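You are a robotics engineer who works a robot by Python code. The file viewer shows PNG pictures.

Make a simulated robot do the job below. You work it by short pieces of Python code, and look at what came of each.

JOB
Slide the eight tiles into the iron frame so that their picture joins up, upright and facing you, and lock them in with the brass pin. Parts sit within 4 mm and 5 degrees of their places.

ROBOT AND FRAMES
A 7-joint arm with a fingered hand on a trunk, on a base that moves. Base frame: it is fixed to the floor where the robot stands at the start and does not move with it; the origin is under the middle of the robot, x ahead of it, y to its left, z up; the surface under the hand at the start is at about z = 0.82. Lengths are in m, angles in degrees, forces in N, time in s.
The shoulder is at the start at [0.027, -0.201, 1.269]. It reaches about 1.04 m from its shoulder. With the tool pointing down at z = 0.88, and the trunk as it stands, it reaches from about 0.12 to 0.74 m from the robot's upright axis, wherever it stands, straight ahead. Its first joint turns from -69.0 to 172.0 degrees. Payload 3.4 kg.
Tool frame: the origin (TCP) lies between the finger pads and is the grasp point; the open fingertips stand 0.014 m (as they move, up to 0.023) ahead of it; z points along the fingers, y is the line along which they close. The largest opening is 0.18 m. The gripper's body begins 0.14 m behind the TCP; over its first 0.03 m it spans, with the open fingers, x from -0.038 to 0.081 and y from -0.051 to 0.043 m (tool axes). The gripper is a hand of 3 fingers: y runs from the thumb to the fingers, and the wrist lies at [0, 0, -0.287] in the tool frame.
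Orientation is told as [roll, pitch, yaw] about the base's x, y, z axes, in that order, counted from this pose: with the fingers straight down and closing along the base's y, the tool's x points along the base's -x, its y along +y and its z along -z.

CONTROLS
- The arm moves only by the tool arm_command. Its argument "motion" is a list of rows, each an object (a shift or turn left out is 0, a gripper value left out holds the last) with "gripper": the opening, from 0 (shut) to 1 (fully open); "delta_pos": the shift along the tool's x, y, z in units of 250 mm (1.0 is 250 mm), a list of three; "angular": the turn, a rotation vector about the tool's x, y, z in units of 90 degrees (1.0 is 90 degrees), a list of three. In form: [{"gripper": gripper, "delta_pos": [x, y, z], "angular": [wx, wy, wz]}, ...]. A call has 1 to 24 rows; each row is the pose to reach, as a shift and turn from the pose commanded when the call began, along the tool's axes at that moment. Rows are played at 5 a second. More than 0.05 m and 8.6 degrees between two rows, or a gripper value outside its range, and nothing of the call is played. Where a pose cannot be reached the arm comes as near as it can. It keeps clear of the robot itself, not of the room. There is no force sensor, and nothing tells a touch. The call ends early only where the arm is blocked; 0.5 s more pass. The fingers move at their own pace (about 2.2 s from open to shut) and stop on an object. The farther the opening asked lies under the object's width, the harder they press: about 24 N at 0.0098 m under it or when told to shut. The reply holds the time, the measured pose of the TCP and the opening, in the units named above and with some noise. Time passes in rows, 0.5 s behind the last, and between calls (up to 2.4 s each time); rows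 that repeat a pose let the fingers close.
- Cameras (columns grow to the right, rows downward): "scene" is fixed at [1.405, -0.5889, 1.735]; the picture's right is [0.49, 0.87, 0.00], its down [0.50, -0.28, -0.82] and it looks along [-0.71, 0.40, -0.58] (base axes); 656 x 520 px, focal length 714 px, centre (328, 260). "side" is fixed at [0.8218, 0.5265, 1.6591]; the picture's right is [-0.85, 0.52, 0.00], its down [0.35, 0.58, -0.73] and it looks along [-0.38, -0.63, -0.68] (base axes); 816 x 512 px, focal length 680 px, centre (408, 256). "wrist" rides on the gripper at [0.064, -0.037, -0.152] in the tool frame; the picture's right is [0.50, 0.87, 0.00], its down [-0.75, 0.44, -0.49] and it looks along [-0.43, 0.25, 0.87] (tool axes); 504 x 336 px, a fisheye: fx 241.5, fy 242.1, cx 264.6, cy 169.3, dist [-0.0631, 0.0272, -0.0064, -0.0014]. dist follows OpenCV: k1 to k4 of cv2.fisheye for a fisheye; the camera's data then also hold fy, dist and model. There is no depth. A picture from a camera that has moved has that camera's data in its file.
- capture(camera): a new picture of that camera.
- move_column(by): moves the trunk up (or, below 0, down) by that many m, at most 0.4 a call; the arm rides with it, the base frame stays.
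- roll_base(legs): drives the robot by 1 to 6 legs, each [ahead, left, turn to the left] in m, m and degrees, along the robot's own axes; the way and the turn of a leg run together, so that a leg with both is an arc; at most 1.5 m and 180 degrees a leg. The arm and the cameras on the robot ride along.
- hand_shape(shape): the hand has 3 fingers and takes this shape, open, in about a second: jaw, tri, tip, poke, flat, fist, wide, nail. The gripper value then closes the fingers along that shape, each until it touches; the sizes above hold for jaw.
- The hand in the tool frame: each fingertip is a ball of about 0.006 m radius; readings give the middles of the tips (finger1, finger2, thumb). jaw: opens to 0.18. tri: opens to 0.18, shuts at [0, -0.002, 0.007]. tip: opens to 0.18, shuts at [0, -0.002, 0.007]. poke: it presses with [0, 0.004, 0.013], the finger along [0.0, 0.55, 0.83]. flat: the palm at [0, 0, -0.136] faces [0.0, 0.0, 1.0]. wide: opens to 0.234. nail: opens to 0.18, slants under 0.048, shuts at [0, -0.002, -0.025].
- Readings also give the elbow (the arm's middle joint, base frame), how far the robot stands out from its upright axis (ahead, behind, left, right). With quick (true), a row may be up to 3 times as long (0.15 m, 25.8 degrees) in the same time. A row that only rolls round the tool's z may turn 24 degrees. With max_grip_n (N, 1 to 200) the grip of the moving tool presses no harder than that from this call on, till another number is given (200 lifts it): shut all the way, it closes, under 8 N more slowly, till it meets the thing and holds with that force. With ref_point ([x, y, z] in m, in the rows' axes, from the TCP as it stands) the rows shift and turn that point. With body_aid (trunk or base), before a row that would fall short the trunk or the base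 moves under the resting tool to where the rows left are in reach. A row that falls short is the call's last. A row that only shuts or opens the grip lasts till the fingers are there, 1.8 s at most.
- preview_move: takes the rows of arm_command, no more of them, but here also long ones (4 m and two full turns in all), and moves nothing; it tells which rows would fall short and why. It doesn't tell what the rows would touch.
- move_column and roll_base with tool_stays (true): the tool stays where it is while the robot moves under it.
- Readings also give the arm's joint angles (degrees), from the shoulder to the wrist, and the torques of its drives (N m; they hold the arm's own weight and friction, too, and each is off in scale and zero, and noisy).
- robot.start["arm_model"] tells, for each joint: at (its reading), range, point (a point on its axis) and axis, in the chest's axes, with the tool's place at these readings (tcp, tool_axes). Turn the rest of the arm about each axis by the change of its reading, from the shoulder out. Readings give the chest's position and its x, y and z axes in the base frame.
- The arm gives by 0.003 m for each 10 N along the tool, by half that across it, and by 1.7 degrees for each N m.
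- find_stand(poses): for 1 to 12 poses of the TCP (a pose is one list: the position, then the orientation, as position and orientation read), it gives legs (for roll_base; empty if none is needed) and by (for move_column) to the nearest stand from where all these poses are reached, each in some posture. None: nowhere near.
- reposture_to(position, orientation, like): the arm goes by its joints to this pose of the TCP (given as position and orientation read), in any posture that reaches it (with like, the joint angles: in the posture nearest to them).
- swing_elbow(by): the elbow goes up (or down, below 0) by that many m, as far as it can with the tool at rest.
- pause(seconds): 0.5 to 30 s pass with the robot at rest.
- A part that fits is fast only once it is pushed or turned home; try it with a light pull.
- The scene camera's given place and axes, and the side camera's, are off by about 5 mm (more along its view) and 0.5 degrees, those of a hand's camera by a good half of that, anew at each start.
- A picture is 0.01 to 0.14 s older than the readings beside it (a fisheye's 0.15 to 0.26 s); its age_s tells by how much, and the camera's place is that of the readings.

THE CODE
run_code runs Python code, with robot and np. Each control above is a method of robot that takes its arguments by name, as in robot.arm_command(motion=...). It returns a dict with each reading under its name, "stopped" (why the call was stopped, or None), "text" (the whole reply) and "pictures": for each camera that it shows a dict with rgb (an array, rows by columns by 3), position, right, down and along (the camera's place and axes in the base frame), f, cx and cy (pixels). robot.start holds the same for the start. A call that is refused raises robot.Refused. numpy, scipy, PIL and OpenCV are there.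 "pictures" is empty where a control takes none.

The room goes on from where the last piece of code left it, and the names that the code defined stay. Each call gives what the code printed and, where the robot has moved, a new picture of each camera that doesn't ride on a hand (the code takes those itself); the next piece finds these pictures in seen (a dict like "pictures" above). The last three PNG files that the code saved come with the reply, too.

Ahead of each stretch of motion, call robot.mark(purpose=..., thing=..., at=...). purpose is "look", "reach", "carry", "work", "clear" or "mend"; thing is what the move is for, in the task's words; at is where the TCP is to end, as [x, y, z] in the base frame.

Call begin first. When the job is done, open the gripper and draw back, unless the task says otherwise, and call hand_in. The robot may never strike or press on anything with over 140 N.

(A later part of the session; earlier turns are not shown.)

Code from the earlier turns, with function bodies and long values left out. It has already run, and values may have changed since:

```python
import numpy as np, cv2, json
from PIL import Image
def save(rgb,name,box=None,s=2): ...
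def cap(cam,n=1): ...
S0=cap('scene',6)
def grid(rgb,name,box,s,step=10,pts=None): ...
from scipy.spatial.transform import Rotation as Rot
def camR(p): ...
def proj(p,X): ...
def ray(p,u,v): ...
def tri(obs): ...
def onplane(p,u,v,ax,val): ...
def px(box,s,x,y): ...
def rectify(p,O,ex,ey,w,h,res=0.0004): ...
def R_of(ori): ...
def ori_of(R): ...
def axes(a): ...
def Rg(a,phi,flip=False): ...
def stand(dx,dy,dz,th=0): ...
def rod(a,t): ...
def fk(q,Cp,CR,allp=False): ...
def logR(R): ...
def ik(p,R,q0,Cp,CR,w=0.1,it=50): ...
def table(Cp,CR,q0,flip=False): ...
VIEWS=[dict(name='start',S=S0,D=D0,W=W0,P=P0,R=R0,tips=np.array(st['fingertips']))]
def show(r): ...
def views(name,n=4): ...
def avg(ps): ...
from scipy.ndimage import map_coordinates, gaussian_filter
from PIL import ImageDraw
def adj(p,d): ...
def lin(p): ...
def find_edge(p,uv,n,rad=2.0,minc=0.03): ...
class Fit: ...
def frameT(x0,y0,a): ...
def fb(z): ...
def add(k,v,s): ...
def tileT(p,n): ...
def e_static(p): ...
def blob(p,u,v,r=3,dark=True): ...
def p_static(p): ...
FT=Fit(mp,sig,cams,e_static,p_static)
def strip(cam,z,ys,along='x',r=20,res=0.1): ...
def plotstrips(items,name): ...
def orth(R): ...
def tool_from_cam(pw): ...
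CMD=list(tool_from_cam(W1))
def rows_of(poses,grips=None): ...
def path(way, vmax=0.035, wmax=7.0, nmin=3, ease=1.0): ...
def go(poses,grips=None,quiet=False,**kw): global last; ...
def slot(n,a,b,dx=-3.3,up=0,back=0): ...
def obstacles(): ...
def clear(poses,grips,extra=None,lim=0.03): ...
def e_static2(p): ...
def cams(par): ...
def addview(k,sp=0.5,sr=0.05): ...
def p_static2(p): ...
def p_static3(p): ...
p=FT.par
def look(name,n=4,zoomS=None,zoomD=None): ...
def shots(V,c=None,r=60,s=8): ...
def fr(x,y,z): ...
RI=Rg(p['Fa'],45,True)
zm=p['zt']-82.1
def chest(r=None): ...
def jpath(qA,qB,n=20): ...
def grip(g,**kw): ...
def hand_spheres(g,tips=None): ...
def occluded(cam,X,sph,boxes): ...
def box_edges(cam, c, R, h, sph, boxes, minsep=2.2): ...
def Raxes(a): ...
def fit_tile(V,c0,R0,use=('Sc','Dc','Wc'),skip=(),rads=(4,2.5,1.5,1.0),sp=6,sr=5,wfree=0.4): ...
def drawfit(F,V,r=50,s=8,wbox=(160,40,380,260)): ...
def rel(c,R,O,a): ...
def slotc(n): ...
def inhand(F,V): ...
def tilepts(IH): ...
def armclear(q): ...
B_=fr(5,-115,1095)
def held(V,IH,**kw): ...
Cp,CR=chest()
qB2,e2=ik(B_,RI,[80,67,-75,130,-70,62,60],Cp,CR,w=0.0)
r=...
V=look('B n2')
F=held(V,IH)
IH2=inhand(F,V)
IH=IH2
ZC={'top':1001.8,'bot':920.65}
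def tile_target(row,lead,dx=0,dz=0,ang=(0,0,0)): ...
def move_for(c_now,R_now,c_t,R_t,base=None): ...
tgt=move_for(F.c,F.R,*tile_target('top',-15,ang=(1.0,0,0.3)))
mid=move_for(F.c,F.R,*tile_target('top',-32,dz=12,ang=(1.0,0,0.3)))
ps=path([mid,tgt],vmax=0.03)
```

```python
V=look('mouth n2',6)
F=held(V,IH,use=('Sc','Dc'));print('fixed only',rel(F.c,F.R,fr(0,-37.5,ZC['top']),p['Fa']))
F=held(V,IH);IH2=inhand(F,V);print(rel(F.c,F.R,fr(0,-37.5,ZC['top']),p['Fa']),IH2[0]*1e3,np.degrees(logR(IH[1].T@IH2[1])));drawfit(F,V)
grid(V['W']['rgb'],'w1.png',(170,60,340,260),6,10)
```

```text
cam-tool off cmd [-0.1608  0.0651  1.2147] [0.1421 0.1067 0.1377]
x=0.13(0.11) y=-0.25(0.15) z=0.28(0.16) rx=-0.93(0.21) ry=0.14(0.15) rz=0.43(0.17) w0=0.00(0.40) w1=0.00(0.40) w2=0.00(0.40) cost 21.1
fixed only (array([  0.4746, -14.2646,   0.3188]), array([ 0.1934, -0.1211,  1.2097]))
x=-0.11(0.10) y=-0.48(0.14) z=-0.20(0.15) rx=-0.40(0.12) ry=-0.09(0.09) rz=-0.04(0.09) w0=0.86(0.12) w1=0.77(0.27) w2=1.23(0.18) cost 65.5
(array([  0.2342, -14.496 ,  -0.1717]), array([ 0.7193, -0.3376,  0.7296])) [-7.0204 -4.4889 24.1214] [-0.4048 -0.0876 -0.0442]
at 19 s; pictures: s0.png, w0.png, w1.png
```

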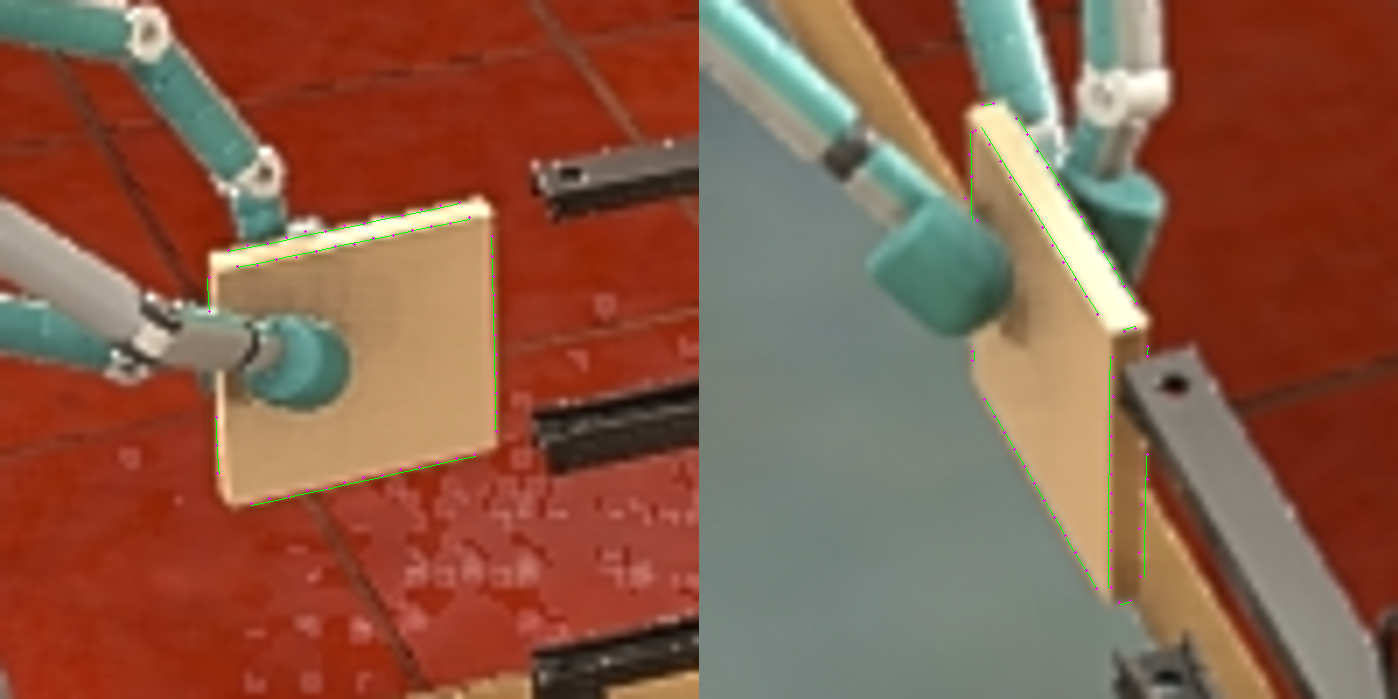

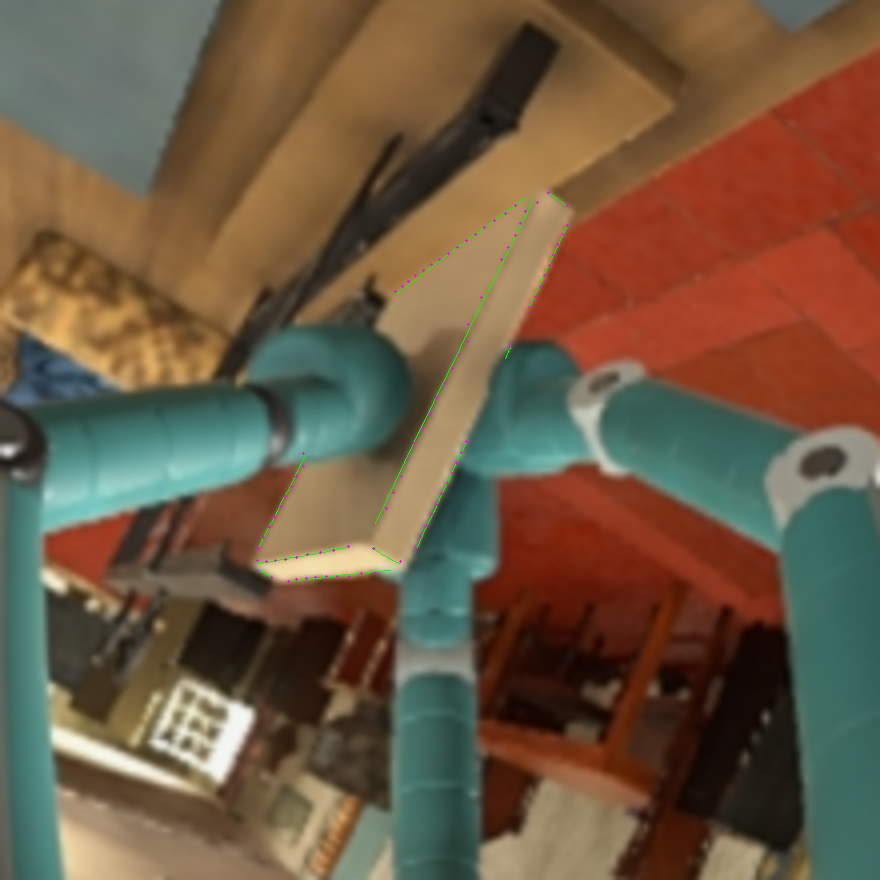

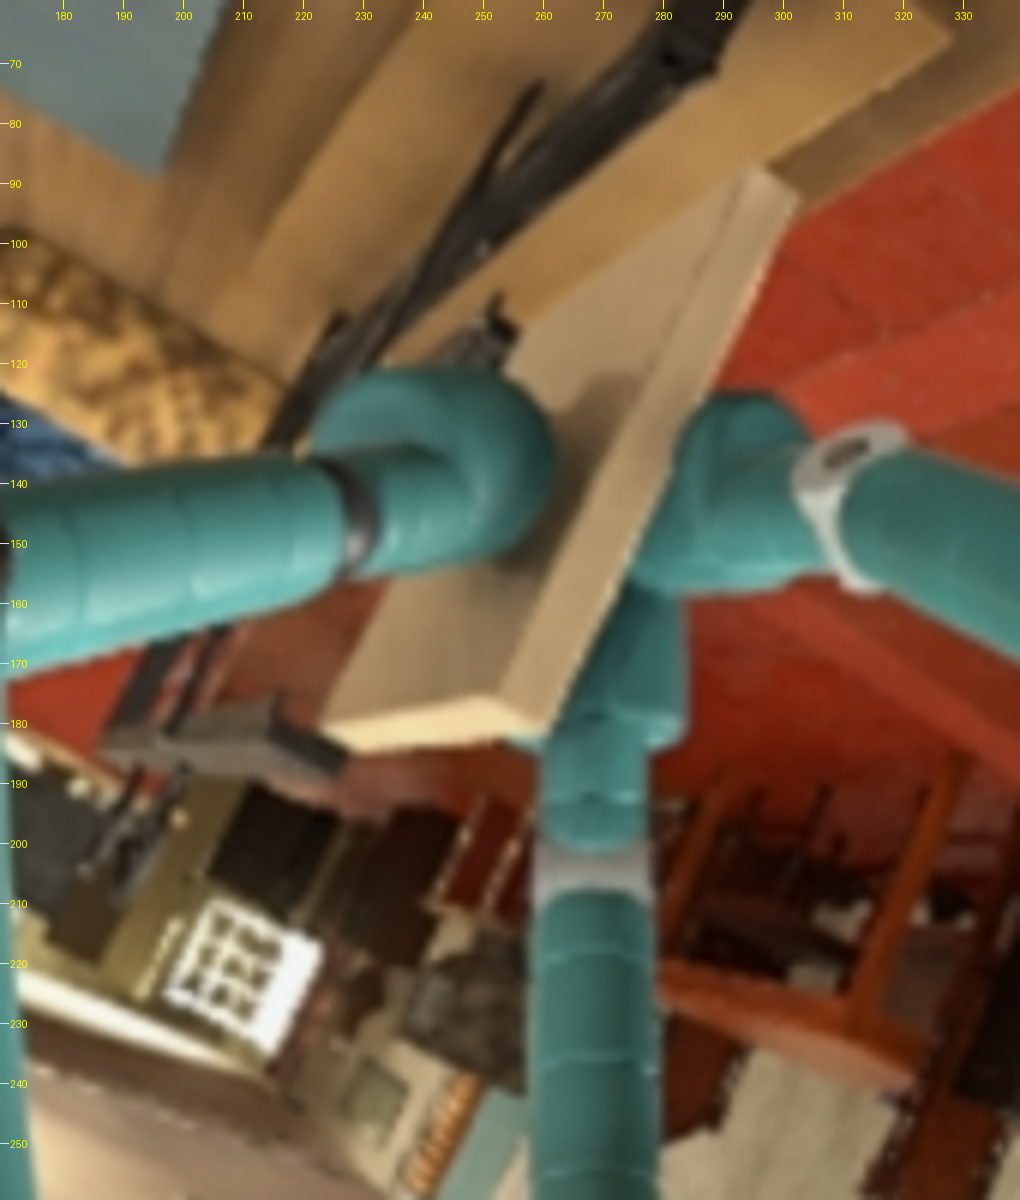

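```python
def overlay(cam,segs,name,box,sc,gain=1.0):
    rgb=np.clip(255*(np.asarray(cam['rgb'],float)/255)**(1/gain),0,255).astype(np.uint8)
    im=Image.fromarray(rgb).crop(box);im=im.resize((int(im.width*sc),int(im.height*sc)),Image.BICUBIC);d=ImageDraw.Draw(im)
    for pts,col in segs:
        X=np.vstack([np.linspace(a,b,8) for a,b in zip(pts[:-1],pts[1:])])
        d.line([tuple(x) for x in (proj(cam,X)-box[:2]+.5)*sc],fill=col)
    if name: im.save(name)
    return np.array(im)
def rail_segs(y=0,L=60):
    zc=ZC['top'];zb_=ZC['bot'];S=[];h=7.2;i=5.3
    def U(z0,z1,z2): return [fr(-h,y,z0),fr(-h,y,z2),fr(-i,y,z2),fr(-i,y,z1),fr(i,y,z1),fr(i,y,z2),fr(h,y,z2),fr(h,y,z0),fr(-h,y,z0)]
    for z0,z1,z2 in ((zc+43.0,zc+38.4,zc+34.4),(zc-40.6,zc-38.4,zc-34.4),(zb_+40.6,zb_+38.4,zb_+34.4),(zb_-43,zb_-38.4,zb_-34.4)):
        S.append((U(z0,z1,z2),(0,255,0)))
        for x in (-h,h): S.append(([fr(x,y,z2),fr(x,L,z2)],(0,255,255)))
    return S
Wf=F.camf(F.par)['Wc']
a=overlay(Wf,rail_segs(),None,(180,150,250,200),10,1.5);a2=overlay(Wf,[],None,(180,150,250,200),10,1.5)
b=overlay(Wf,rail_segs(),None,(230,55,300,130),10,1.8);b2=overlay(Wf,[],None,(230,55,300,130),10,1.8)
Image.fromarray(np.vstack([np.hstack([a,a2]),np.hstack([b,b2])])).save('w0.png')
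VB=VIEWS[-2];Wb=dict(VB['Wc']);Wb['position']=Wb['position']+np.array([1.3,1.0,1.2])*1e-3
Image.fromarray(np.hstack([overlay(Wb,rail_segs(),None,(245,35,305,110),11,1.8),overlay(Wb,[],None,(245,35,305,110),11,1.8)])).save('w1.png')
f=fr;ys=np.arange(-90,90,0.3)
plotstrips([(*strip(V['Sc'],z,ys,'z'),rg) for z,rg in ((ZC['top']+37.5,(ys>20)&(ys<85)),(ZC['top']+37.5,(ys>-35)&(ys<-18)),(ZC['top']-37.5,(ys>20)&(ys<85)),(ZC['top']-37.5,(ys>-45)&(ys<-18)))],'s0.png')
```

```text
at 19 s; pictures: w0.png, w1.png, s0.png
```

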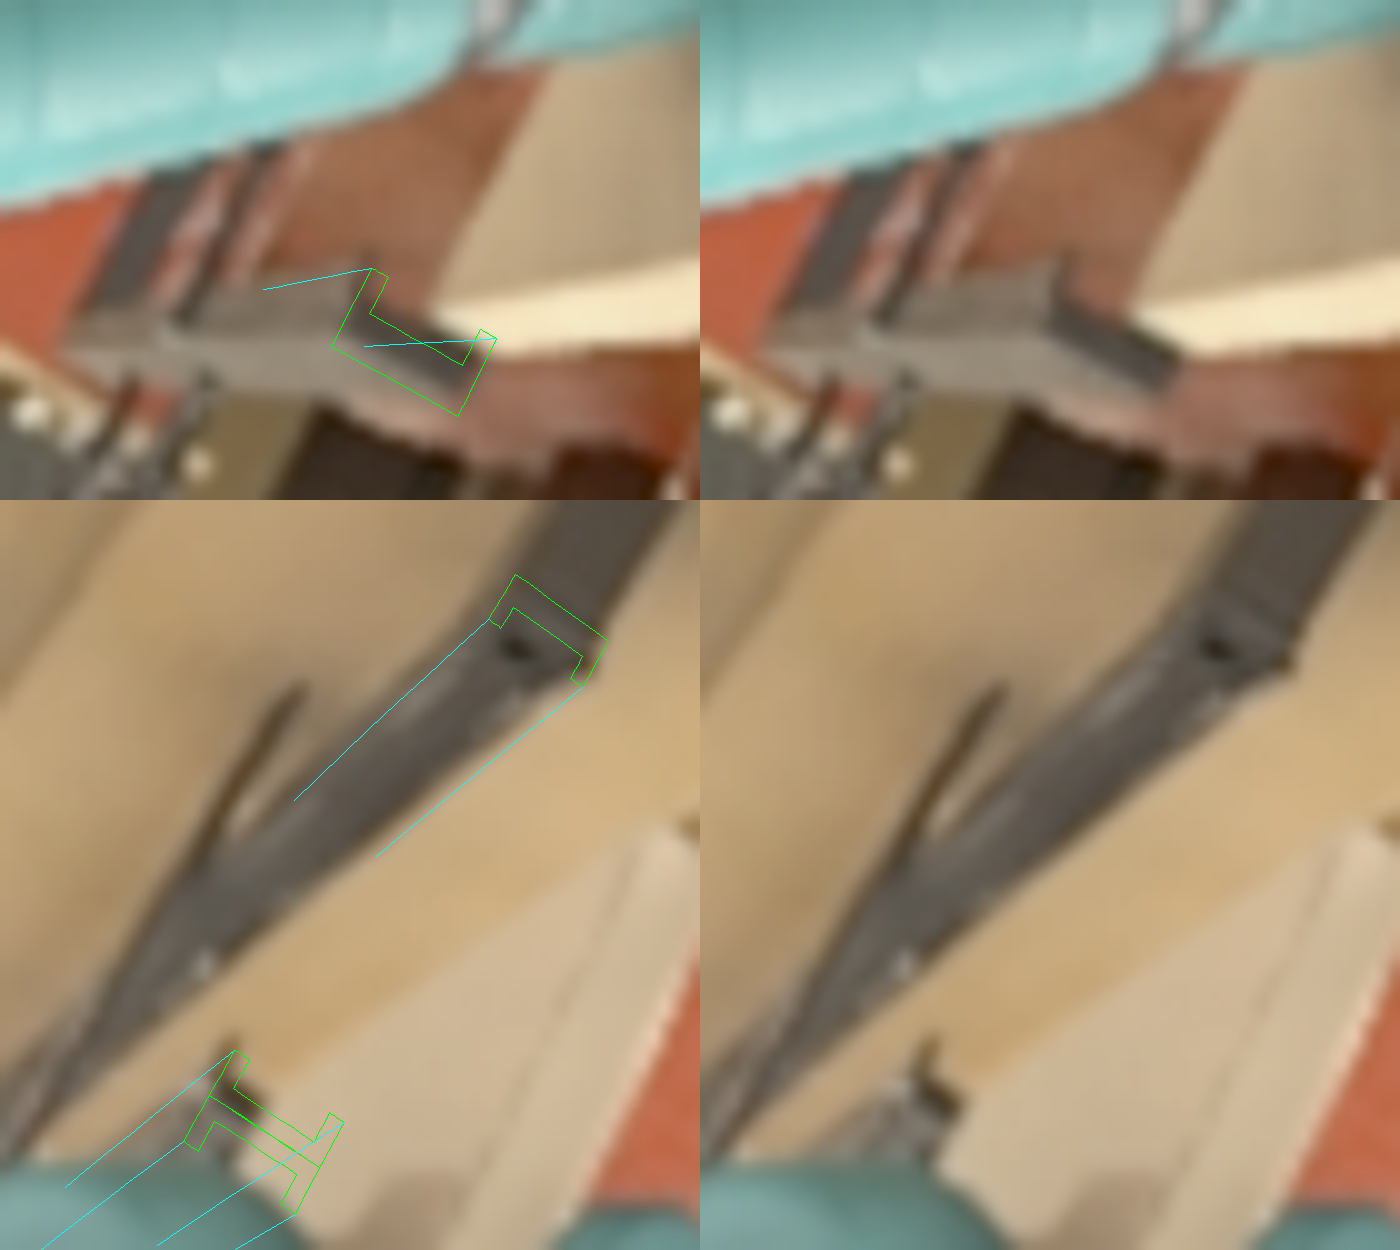

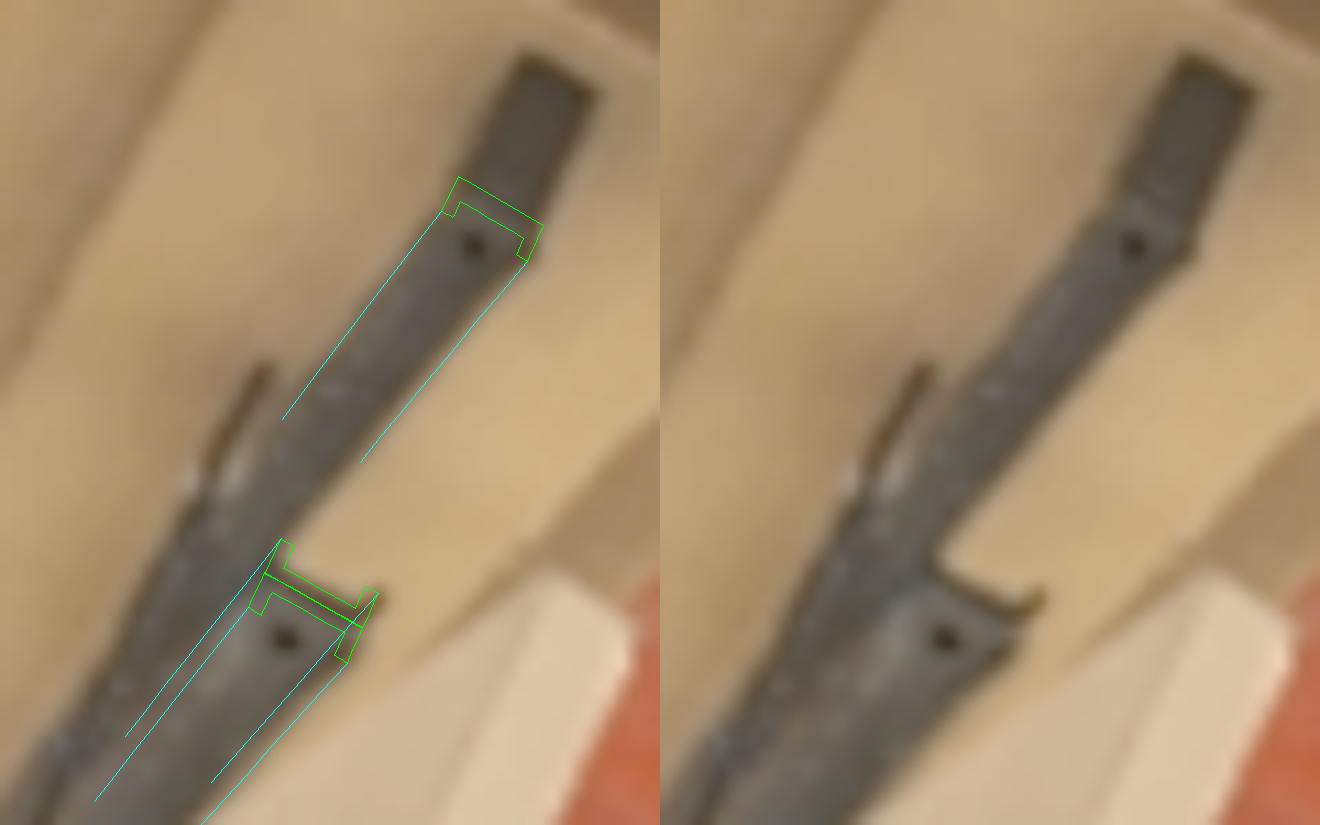

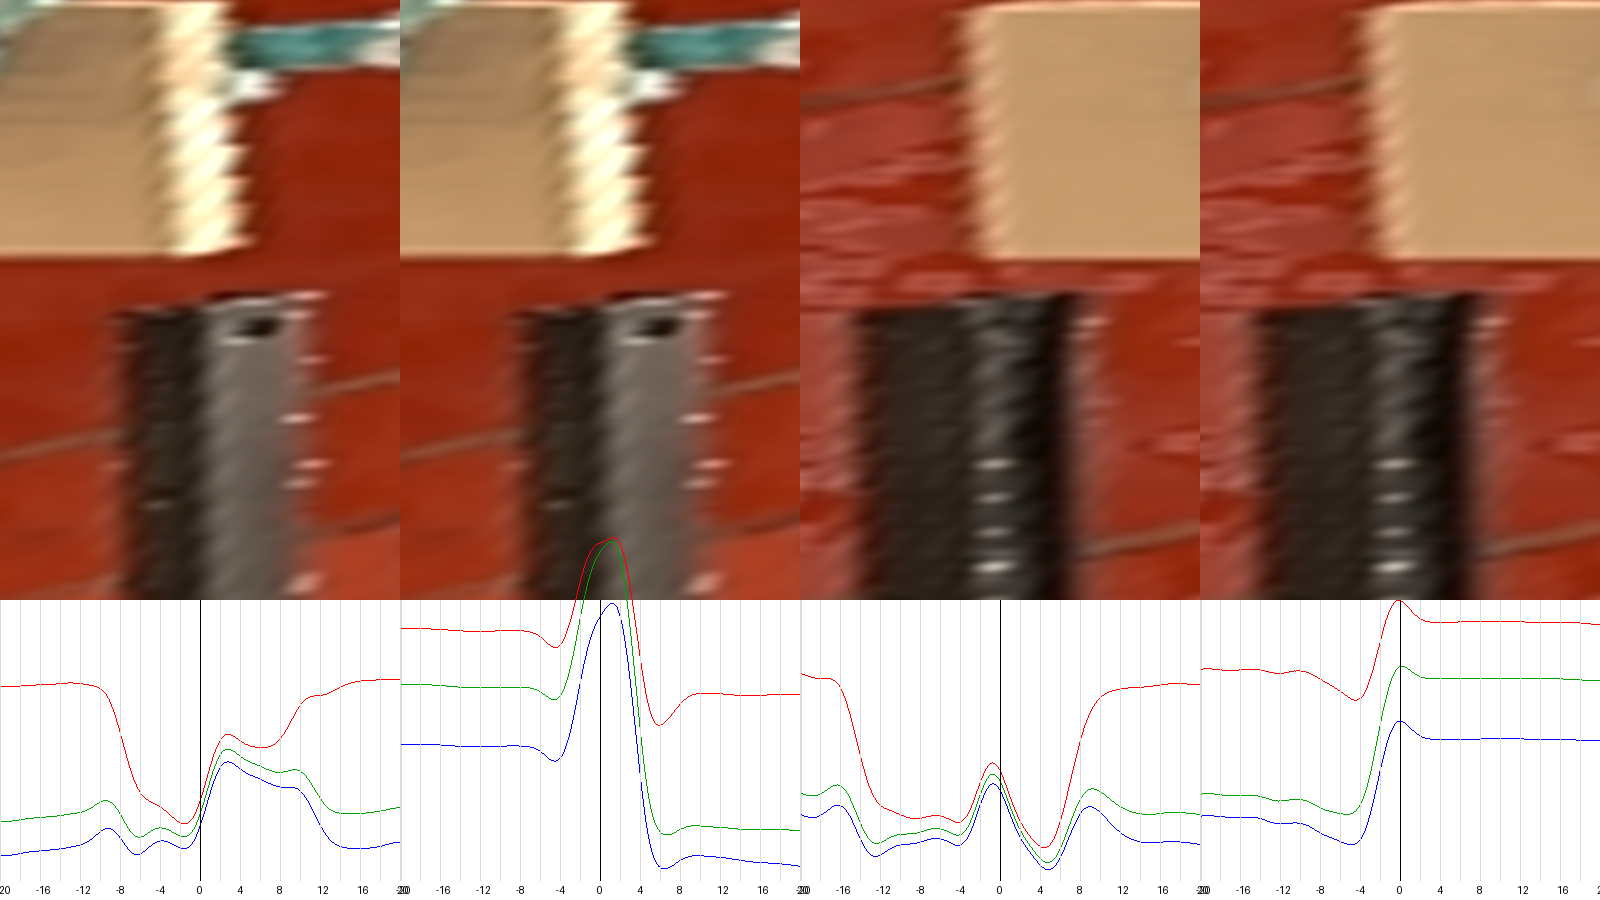

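```python
IH=IH2
robot.mark(purpose='work',thing='tile A (top row, first)',at=[float(x) for x in fr(-4.5,5,zm+50)])
t1=move_for(F.c,F.R,*tile_target('top',-6,dz=-0.5,ang=(0.6,0,0)))
t2=move_for(F.c,F.R,*tile_target('top',6,dz=-0.5,ang=(0.6,0,0)))
ps=path([t1,t2],vmax=0.008,ease=0.5);print(len(ps));go(ps,0.0)
```

```text
5
{'stopped': None, 't': 19.8, 'position': [0.4369, -0.0902, 1.0101], 'orientation': [-4.1, -49.3, 86.8], 'finger_gap': 0.0083, 'fingertips': [[0.0017, 0.0042, 0.0058], [-0.0053, 0.0035, 0.0068], [0.0005, -0.0104, 0.0062]], 'joint angles': [66.4, 59.8, -76.8, 127.6, -88.5, 43.7, 64.2], 'joint torques': [16.22, 2.4, 7.59, 2.7, 0.88, -0.45, 0.03], 'elbow': [0.2863, -0.6409, 1.185], 'robot x, y, heading': [0.059, -0.1195, -0.4], 'chest position': [0.0692, -0.1266, 1.2718]}
  off cmd mm [ 0.4588  0.2804 -0.1893] deg [ 0.2291 -0.007   0.0132]
at 20 s; pictures: scene, side
```

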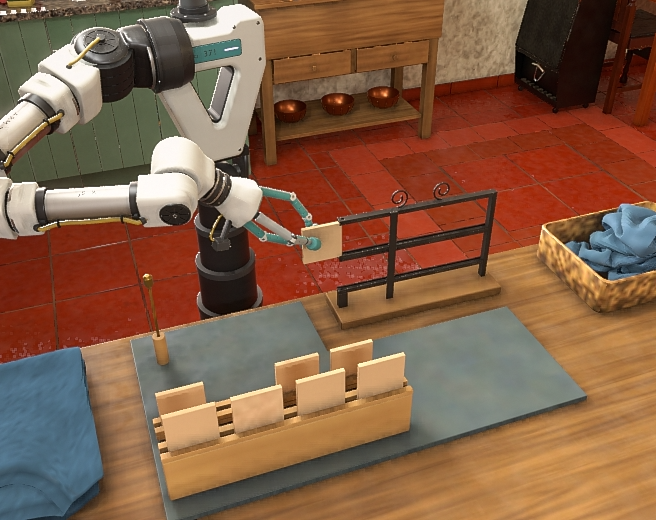

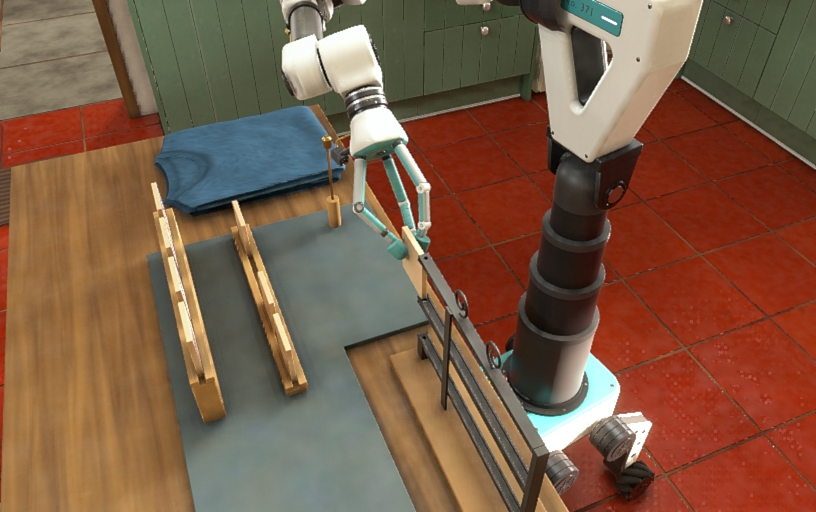

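```python
RAILS=('top rail','mid rail','low rail')
def check(name,row,IH,n=4,**kw):
    V=look(name,n);F=held(V,IH,**kw);IH2=inhand(F,V);t,a=rel(F.c,F.R,fr(0,-37.5,ZC[row]),FT.par['Fa'])
    print('tile x,lead,z',t.round(2),'ang',a.round(2),'| in hand',(IH2[0]*1e3).round(1),'slip',((IH2[0]-IH[0])*1e3).round(1),np.degrees(logR(IH[1].T@IH2[1])).round(2))
    return V,F,IH2
def shift(A,B,box):
    a=cv2.cvtColor(np.asarray(A['rgb'],np.float32),cv2.COLOR_RGB2GRAY)[box[1]:box[3],box[0]:box[2]];b=cv2.cvtColor(np.asarray(B['rgb'],np.float32),cv2.COLOR_RGB2GRAY)[box[1]:box[3],box[0]:box[2]]
    M=np.eye(2,3,dtype=np.float32);cc,M=cv2.findTransformECC(a,b,M,cv2.MOTION_TRANSLATION,(3,50,1e-5),None,1);return M[:,2].round(2),round(cc,3)
def frame_moved(V): print('frame shift px',shift(S0,V['S'],(388,178,452,208)),shift(S0,V['S'],(335,293,400,332)),shift(S0,V['S'],(470,268,506,298)))
V,F,IH2=check('enter n2','top',IH);frame_moved(V);drawfit(F,V)
```

```text
cam-tool off cmd [-0.1764 -0.4425  1.9177] [ 0.2929 -0.0115 -0.0944]
x=-0.20(0.10) y=0.05(0.15) z=-0.49(0.16) rx=0.09(0.15) ry=0.11(0.09) rz=0.03(0.08) w0=0.76(0.12) w1=0.56(0.29) w2=0.77(0.18) cost 47.4
tile x,lead,z [-0.03  5.57 -0.22] ang [ 0.86  0.02 -0.2 ] | in hand [-6.7 -4.3 24.5] slip [0.3 0.2 0.4] [0.09 0.11 0.03]
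frame shift px (array([-0.01, -0.02], dtype=float32), 0.948) (array([0.  , 0.12], dtype=float32), 0.945) (array([-0.06,  0.05], dtype=float32), 0.996)
at 20 s; pictures: s0.png, w0.png
```

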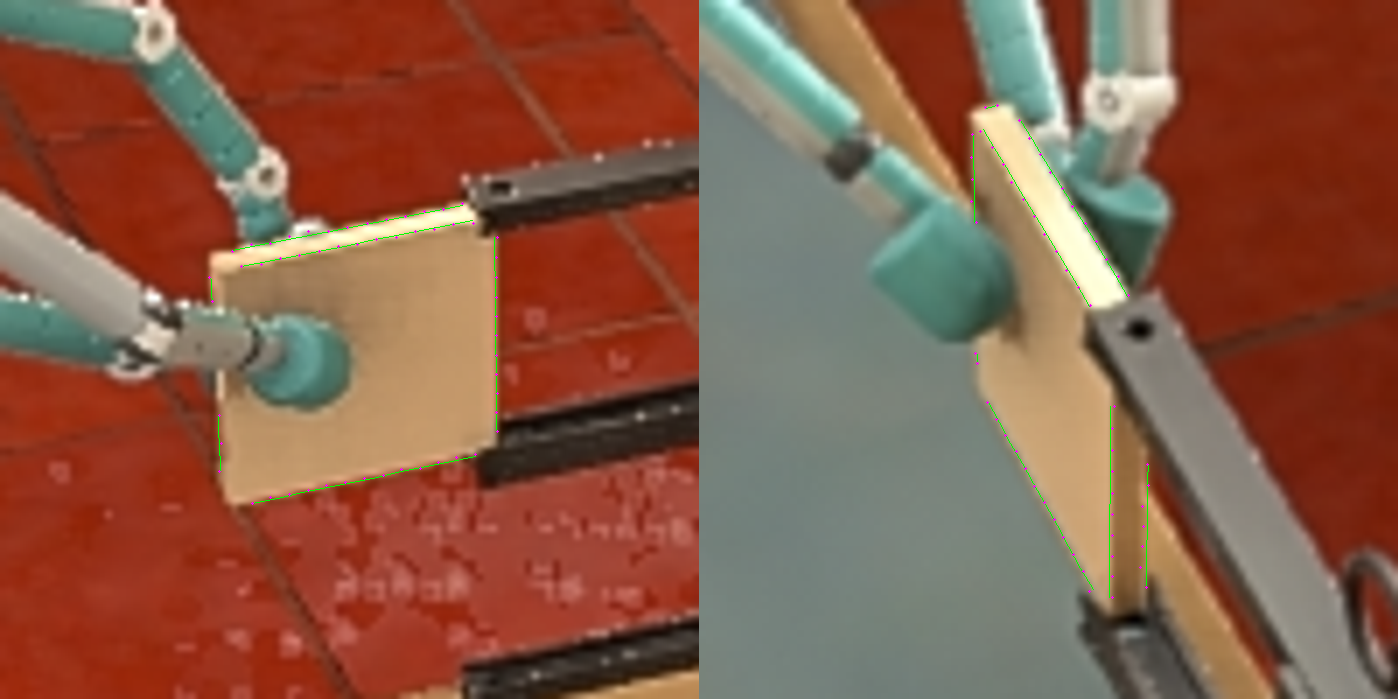

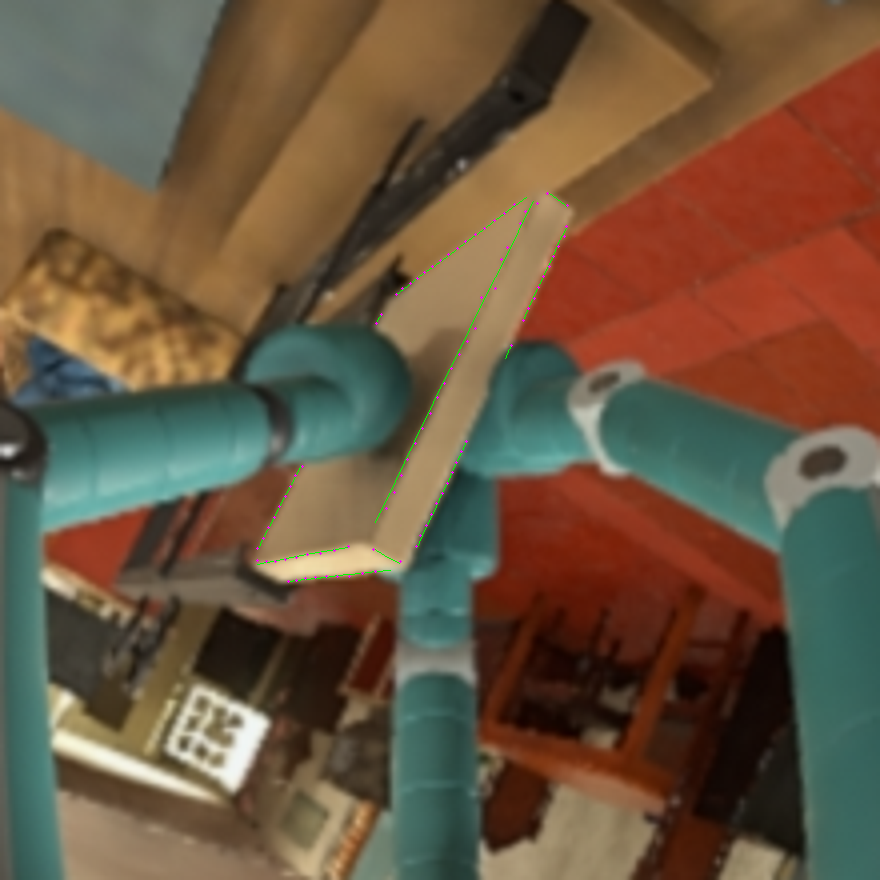

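```python
IH=IH2
def fclear(P,R,g=None,tips=None,names=('top rail','mid rail','low rail','strut','scrolls')):
    S=hand_spheres(g or 0,tips);X=P+S[:,:3]@R.T;O=obstacles();out={}
    for n in names:
        o,B,lo,hi=O[n];Y=(X-o)@B.T;q=np.maximum(lo-Y,Y-hi);d=np.linalg.norm(np.maximum(q,0),axis=1)+np.minimum(q.max(1),0)-S[:,3]
        out[n]=round(d.min()*1e3,1)
    return out
for lead in (40,50,60,70,80,87):
    P_,R_=move_for(F.c,F.R,*tile_target('top',lead,dz=-0.5))
    print(lead,fclear(P_,R_,tips=V['tips']),fclear(P_,R_,g=0.10),fclear(P_,R_,g=0.14))
```

```text
40 {'top rail': np.float64(7.1), 'mid rail': np.float64(31.0), 'low rail': np.float64(106.4), 'strut': np.float64(98.0), 'scrolls': np.float64(101.1)} {'top rail': np.float64(3.2), 'mid rail': np.float64(29.9), 'low rail': np.float64(101.2), 'strut': np.float64(94.6), 'scrolls': np.float64(96.1)} {'top rail': np.float64(2.9), 'mid rail': np.float64(30.3), 'low rail': np.float64(99.8), 'strut': np.float64(93.4), 'scrolls': np.float64(94.3)}
50 {'top rail': np.float64(4.4), 'mid rail': np.float64(26.1), 'low rail': np.float64(104.3), 'strut': np.float64(88.2), 'scrolls': np.float64(91.4)} {'top rail': np.float64(2.4), 'mid rail': np.float64(23.2), 'low rail': np.float64(98.4), 'strut': np.float64(84.9), 'scrolls': np.float64(86.3)} {'top rail': np.float64(2.6), 'mid rail': np.float64(22.9), 'low rail': np.float64(96.8), 'strut': np.float64(83.7), 'scrolls': np.float64(84.6)}
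60 {'top rail': np.float64(0.3), 'mid rail': np.float64(22.2), 'low rail': np.float64(103.1), 'strut': np.float64(78.5), 'scrolls': np.float64(81.7)} {'top rail': np.float64(2.4), 'mid rail': np.float64(18.5), 'low rail': np.float64(96.5), 'strut': np.float64(75.3), 'scrolls': np.float64(76.7)} {'top rail': np.float64(2.6), 'mid rail': np.float64(17.4), 'low rail': np.float64(94.7), 'strut': np.float64(74.2), 'scrolls': np.float64(74.9)}
70 {'top rail': np.float64(0.3), 'mid rail': np.float64(21.0), 'low rail': np.float64(102.8), 'strut': np.float64(68.8), 'scrolls': np.float64(72.2)} {'top rail': np.float64(2.4), 'mid rail': np.float64(14.7), 'low rail': np.float64(95.5), 'strut': np.float64(65.8), 'scrolls': np.float64(67.1)} {'top rail': np.float64(2.6), 'mid rail': np.float64(13.6), 'low rail': np.float64(93.5), 'strut': np.float64(64.8), 'scrolls': np.float64(65.3)}
80 {'top rail': np.float64(0.3), 'mid rail': np.float64(21.0), 'low rail': np.float64(102.8), 'strut': np.float64(59.1), 'scrolls': np.float64(62.7)} {'top rail': np.float64(2.4), 'mid rail': np.float64(14.0), 'low rail': np.float64(95.3), 'strut': np.float64(56.4), 'scrolls': np.float64(57.6)} {'top rail': np.float64(2.6), 'mid rail': np.float64(12.3), 'low rail': np.float64(93.2), 'strut': np.float64(55.5), 'scrolls': np.float64(55.8)}
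87 {'top rail': np.float64(0.3), 'mid rail': np.float64(21.0), 'low rail': np.float64(102.8), 'strut': np.float64(52.5), 'scrolls': np.float64(56.2)} {'top rail': np.float64(2.4), 'mid rail': np.float64(14.0), 'low rail': np.float64(95.3), 'strut': np.float64(50.0), 'scrolls': np.float64(51.1)} {'top rail': np.float64(2.6), 'mid rail': np.float64(12.3), 'low rail': np.float64(93.2), 'strut': np.float64(49.2), 'scrolls': np.float64(49.3)}
at 20 s; pictures: none, as the robot has not moved
```

```python
t1=move_for(F.c,F.R,*tile_target('top',25,dz=-0.6,ang=(0.3,0,0)))
t2=move_for(F.c,F.R,*tile_target('top',56,dz=-0.6,ang=(0,0,0)))
ps=path([t1,t2],vmax=0.014,ease=0.6);print(len(ps));go(ps,0.0)
```

```text
6
{'stopped': None, 't': 21.6, 'position': [0.4444, -0.0409, 1.0113], 'orientation': [-4.2, -48.4, 86.8], 'finger_gap': 0.0084, 'fingertips': [[0.0017, 0.0042, 0.0058], [-0.0053, 0.0035, 0.0068], [0.0005, -0.0104, 0.0062]], 'joint angles': [71.2, 50.1, -79.1, 125.2, -95.1, 45.7, 75.3], 'joint torques': [17.39, 0.68, 7.96, 2.32, 0.86, -0.56, 0.06], 'elbow': [0.3401, -0.6011, 1.1794], 'robot x, y, heading': [0.059, -0.1195, -0.4], 'chest position': [0.0685, -0.1265, 1.2673]}
  off cmd mm [-1.336  -0.1132  1.0545] deg [ 0.176  -0.1578 -0.2658]
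at 22 s; pictures: scene, side
```

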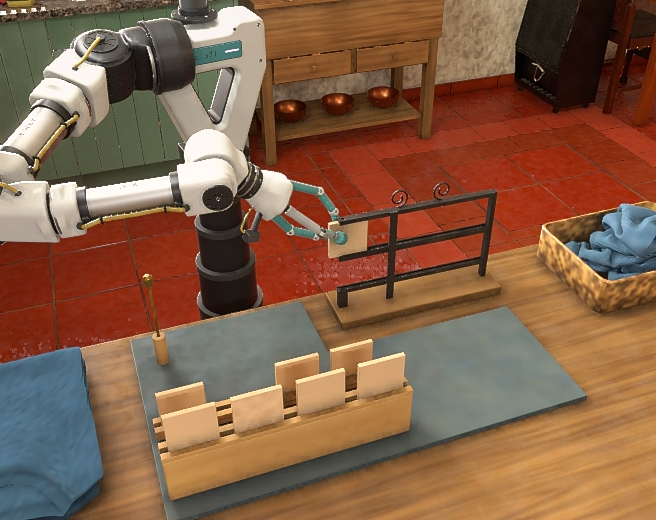

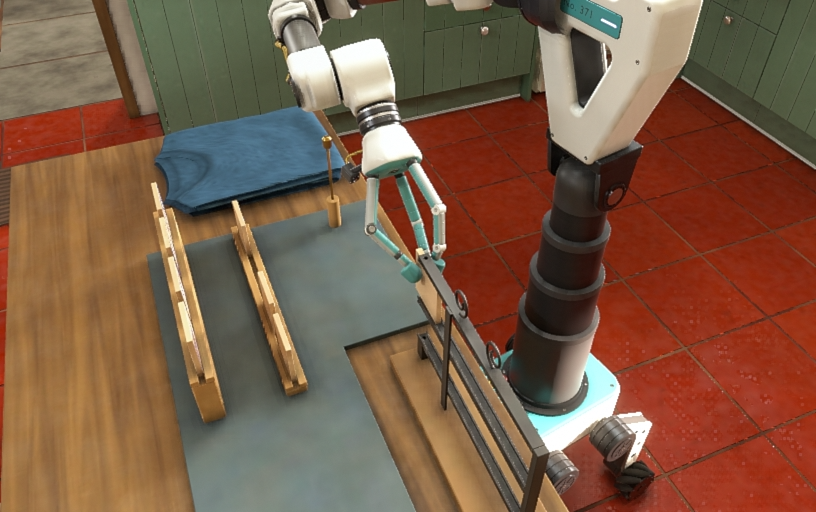

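```python
V,F,IH2=check('in n2','top',IH);frame_moved(V);drawfit(F,V,r=40)
```

```text
cam-tool off cmd [0.4099 0.2738 0.9994] [ 0.1881 -0.168  -0.2843]
x=-1.23(0.11) y=-0.44(0.15) z=0.97(0.26) rx=-0.00(0.25) ry=0.19(0.10) rz=-0.15(0.09) w0=-0.57(0.13) w1=0.77(0.30) w2=1.65(0.25) cost 55.4
tile x,lead,z [-0.68 56.32 -0.58] ang [-0.08  0.02 -0.34] | in hand [-7.2 -3.1 23.6] slip [-0.5  1.2 -0.9] [-0.    0.19 -0.15]
frame shift px (array([-0.  , -0.01], dtype=float32), 0.948) (array([0.01, 0.22], dtype=float32), 0.94) (array([-0.05,  0.05], dtype=float32), 0.996)
at 22 s; pictures: s0.png, w0.png
```

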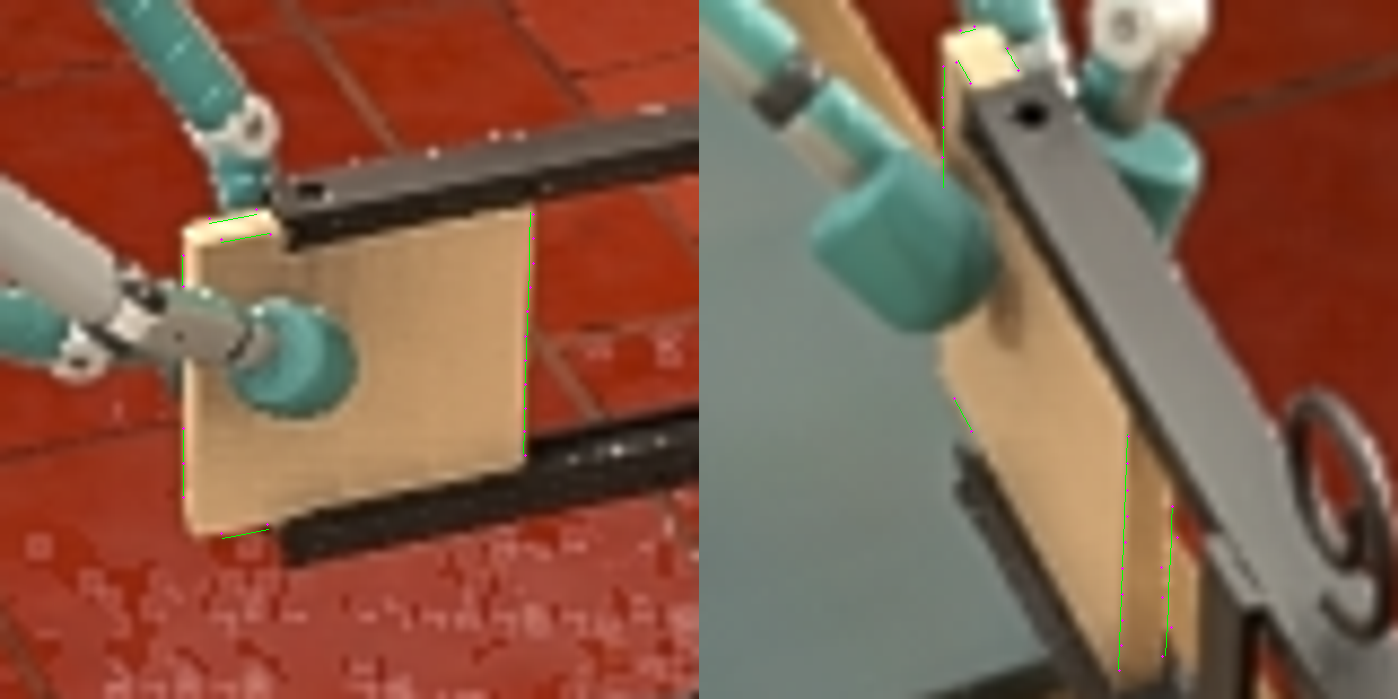

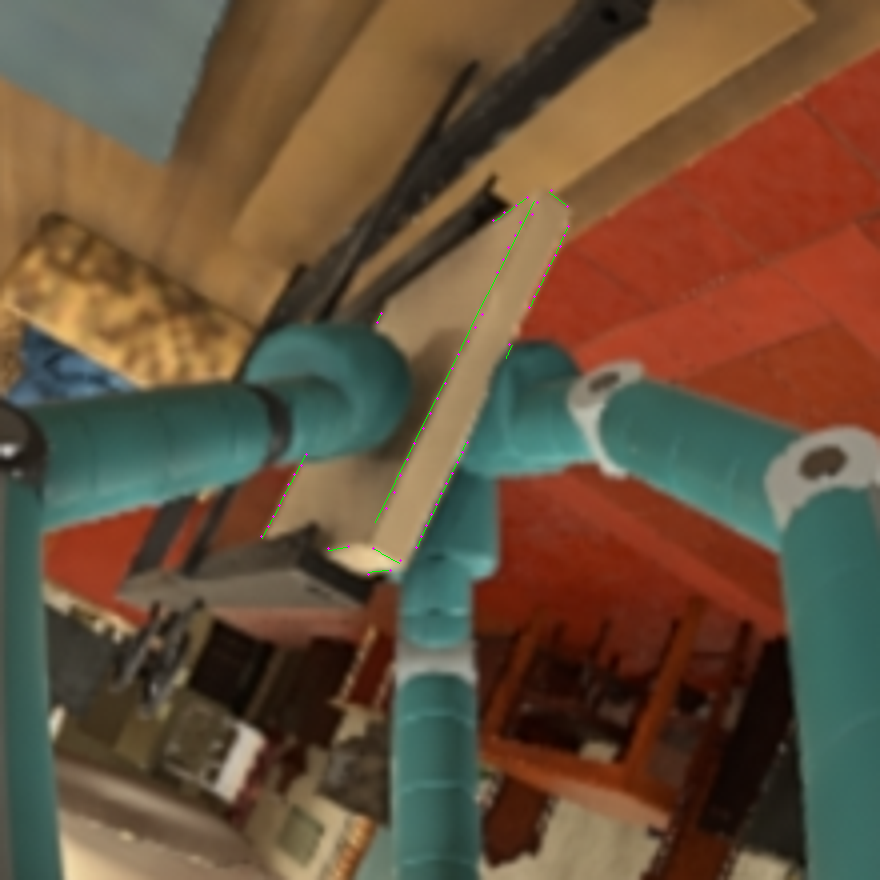

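```python
exF,eyF=axes(p['Fa']);exR,eyR=axes(p['na'])
GO=0.125
robot.mark(purpose='clear',thing='tile A (top row, first)',at=[float(x) for x in CMD[0]-eyF*0.045])
grip(GO,quiet=True)
ps=path([(CMD[0]-eyF*0.045,CMD[1])],vmax=0.02,ease=0.4);go(ps,GO)
GA,GB,GX=27,29,-4.4
def reach_path(n,phi=45,a=GA,b=GB,via=(),vmax=0.04):
    R_=Rg(FT.par[n[0]+'a'],phi,True);s=np.sin(np.radians(phi))
    return path(list(via)+[(slot(n,a,b,GX,up=72,back=35*s),R_),(slot(n,a,b,GX,up=35,back=12*s),R_),(slot(n,a,b,GX),R_)],vmax=vmax,ease=1.3)
ps=reach_path('f1');clear(ps,GO);print(robot.preview_move(motion=rows_of(ps))['text'])
print(np.array([x[0] for x in ps]))
```

```text
{'stopped': None, 't': 24.6, 'position': [0.4377, -0.0852, 1.0125], 'orientation': [-4.2, -48.4, 86.8], 'finger_gap': 0.0221, 'fingertips': [[0.0147, 0.0096, 0.0065], [-0.0148, 0.0086, 0.0074], [0.0004, -0.0183, 0.0084]], 'joint angles': [68.9, 58.2, -77.8, 127.6, -89.5, 44.8, 67.1], 'joint torques': [15.26, 3.09, 7.18, 2.8, 0.75, -0.37, -0.07], 'elbow': [0.2993, -0.6312, 1.1871], 'robot x, y, heading': [0.059, -0.1195, -0.4], 'chest position': [0.0681, -0.1269, 1.2673]}
  off cmd mm [ 0.147  -0.1635  2.2545] deg [ 0.176  -0.1578 -0.2658]
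rows 18 clearance: {('top rail', 'finger'): (np.float64(25.3), 0), ('f1', 'finger'): (np.float64(3.4), 16), ('rack f', 'finger'): (np.float64(5.3), 17)}
every row is in reach
fingertips at the last pose, as now bent (base frame): [[0.692, -0.44, 0.95], [0.695, -0.419, 0.971], [0.72, -0.433, 0.96]]
[[ 0.4403 -0.0902  1.0107]
 [ 0.4485 -0.1055  1.0121]
 [ 0.4625 -0.131   1.0144]
 [ 0.4811 -0.1639  1.0173]
 [ 0.5001 -0.1966  1.02  ]
 [ 0.5196 -0.229   1.0227]
 [ 0.5397 -0.261   1.0253]
 [ 0.5605 -0.2926  1.0277]
 [ 0.5819 -0.3238  1.03  ]
 [ 0.6041 -0.3544  1.032 ]
 [ 0.6273 -0.3844  1.0339]
 [ 0.6515 -0.4135  1.0355]
 [ 0.6772 -0.4413  1.0367]
 [ 0.6982 -0.4558  1.0284]
 [ 0.7    -0.4445  1.0016]
 [ 0.7009 -0.4389  0.9816]
 [ 0.7013 -0.4363  0.9693]
 [ 0.7015 -0.4356  0.9652]]
at 25 s; pictures: scene, side
```

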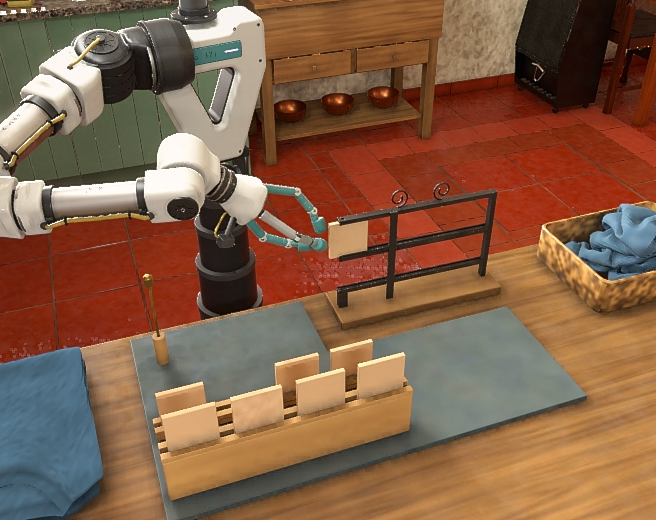

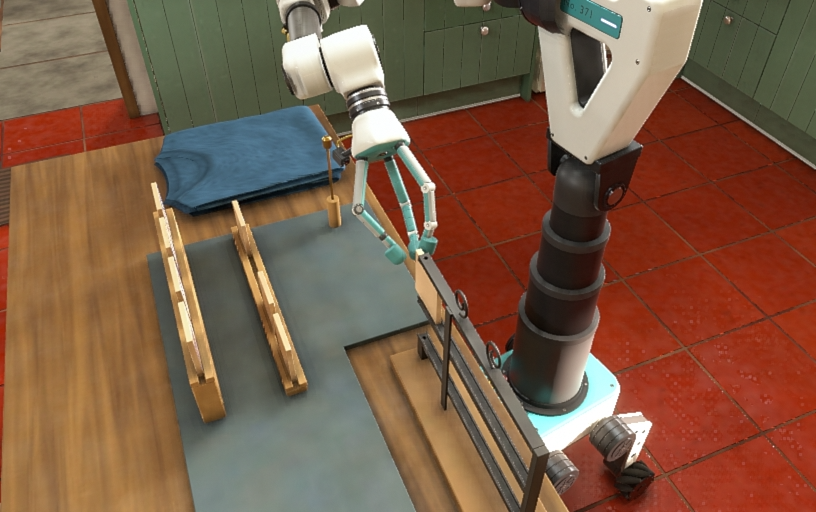

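```python
def flow(way,vmax=0.042,wmax=7.0,acc=0.009,dec=0.005,an=0.008,blend=0.5):
    # polyline through (P,R) with rounded corners; speeds per row limited in the bends and at both ends
    way=[tuple(CMD)]+list(way);Rb=orth(way[len(way)//2][1]);k=vmax/np.radians(wmax)
    Y=np.array([np.r_[w[0],logR(w[1]@Rb.T)*k] for w in way]);pts=[Y[0]];cur=Y[0]
    for i in range(1,len(Y)-1):
        bl=way[i][2] if len(way[i])>2 else 1.0
        la=np.linalg.norm(Y[i]-Y[i-1]);lb=np.linalg.norm(Y[i+1]-Y[i])
        bi,bo=(bl if isinstance(bl,tuple) else (bl,bl))
        a=Y[i]+(Y[i-1]-Y[i])*min(bi/la,1.0 if i==1 else blend);b=Y[i]+(Y[i+1]-Y[i])*min(bo/lb,1.0 if i==len(Y)-2 else blend)
        pts+=list(np.linspace(cur,a,60)[1:]);t=np.linspace(0,1,60)[1:,None];pts+=list((1-t)**2*a+2*t*(1-t)*Y[i]+t**2*b);cur=b
    pts+=list(np.linspace(cur,Y[-1],60)[1:]);pts=np.array(pts)
    L=np.r_[0,np.cumsum(np.linalg.norm(np.diff(pts,axis=0),axis=1)+1e-12)];s=np.linspace(0,L[-1],400);ds=s[1]
    Z=np.stack([np.interp(s,L,pts[:,j]) for j in range(6)],1);d1=np.gradient(gaussian_filter(Z,(3,0),mode='nearest'),ds,axis=0)
    tn=d1/np.maximum(np.linalg.norm(d1,axis=1),1e-9)[:,None];kap=np.linalg.norm(np.gradient(tn,ds,axis=0)[:,:3],axis=1)
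    v=np.minimum(vmax/np.maximum(np.maximum(np.linalg.norm(tn[:,:3],axis=1),np.linalg.norm(tn[:,3:],axis=1)),0.7),np.sqrt(an/np.maximum(kap,1e-6)))
    v=np.minimum(v,vmax*1.4);v[0]=0.002;v[-1]=0.002
    for i in range(1,400): v[i]=min(v[i],np.sqrt(v[i-1]**2+2*acc*ds))
    for i in range(398,-1,-1): v[i]=min(v[i],np.sqrt(v[i+1]**2+2*dec*ds))
    T_=np.r_[0,np.cumsum(2*ds/(v[1:]+v[:-1]))];n=max(2,int(np.ceil(T_[-1])));c=np.interp(np.arange(1,n+1)/n*T_[-1],T_,s)
    Z=np.stack([np.interp(c,s,Z[:,j]) for j in range(6)],1)
    return [(z[:3],Rot.from_rotvec(z[3:]/k).as_matrix()@Rb) for z in Z]
def reach_path(n,phi=45,a=GA,b=GB,via=(),up=95,**kw):
    R_=Rg(FT.par[n[0]+'a'],phi,True);s=np.sin(np.radians(phi))
    return flow(list(via)+[(slot(n,a,b,GX,up=up,back=30*s),R_,(0.12,0.04)),(slot(n,a,b,GX),R_)],**kw)
ps=reach_path('f1');clear(ps,GO);print(np.array([Raxes(p['fa']).T@(x[0]-slot('f1',GA,GB,GX))*1e3 for x in ps[-10:]]).round(1))
robot.mark(purpose='reach',thing='tile DE (top row, second)',at=[float(x) for x in ps[-1][0]])
go(ps,GO)
```

```text
rows 21 clearance: {('top rail', 'finger'): (np.float64(25.1), 0), ('f1', 'finger'): (np.float64(3.4), 20), ('rack f', 'finger'): (np.float64(5.3), 20)}
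[[-48.1  28.6  85.2]
 [-30.2  11.1  84.1]
 [-15.8  -2.3  80.1]
 [ -5.5 -10.8  72.6]
 [ -0.6 -13.3  61.9]
 [ -0.  -10.1  45.4]
 [  0.   -6.   27. ]
 [ -0.   -3.   13.3]
 [ -0.   -1.    4.3]
 [  0.    0.    0. ]]
{'stopped': None, 't': 29.9, 'position': [0.701, -0.4358, 0.964], 'orientation': [0.1, -45.3, 80.7], 'finger_gap': 0.0221, 'fingertips': [[0.0147, 0.0096, 0.0065], [-0.0148, 0.0086, 0.0074], [0.0004, -0.0183, 0.0084]], 'joint angles': [67.9, 56.3, -71.8, 54.7, -54.0, 79.5, -2.0], 'joint torques': [21.89, 5.25, 7.56, 1.48, 0.99, 0.33, -0.03], 'elbow': [0.3076, -0.6272, 1.1836], 'robot x, y, heading': [0.059, -0.1195, -0.4], 'chest position': [0.0684, -0.1279, 1.2694]}
  off cmd mm [-0.4517 -0.1606 -1.2239] deg [0.3075 0.0211 0.0749]
at 30 s; pictures: scene, side
```

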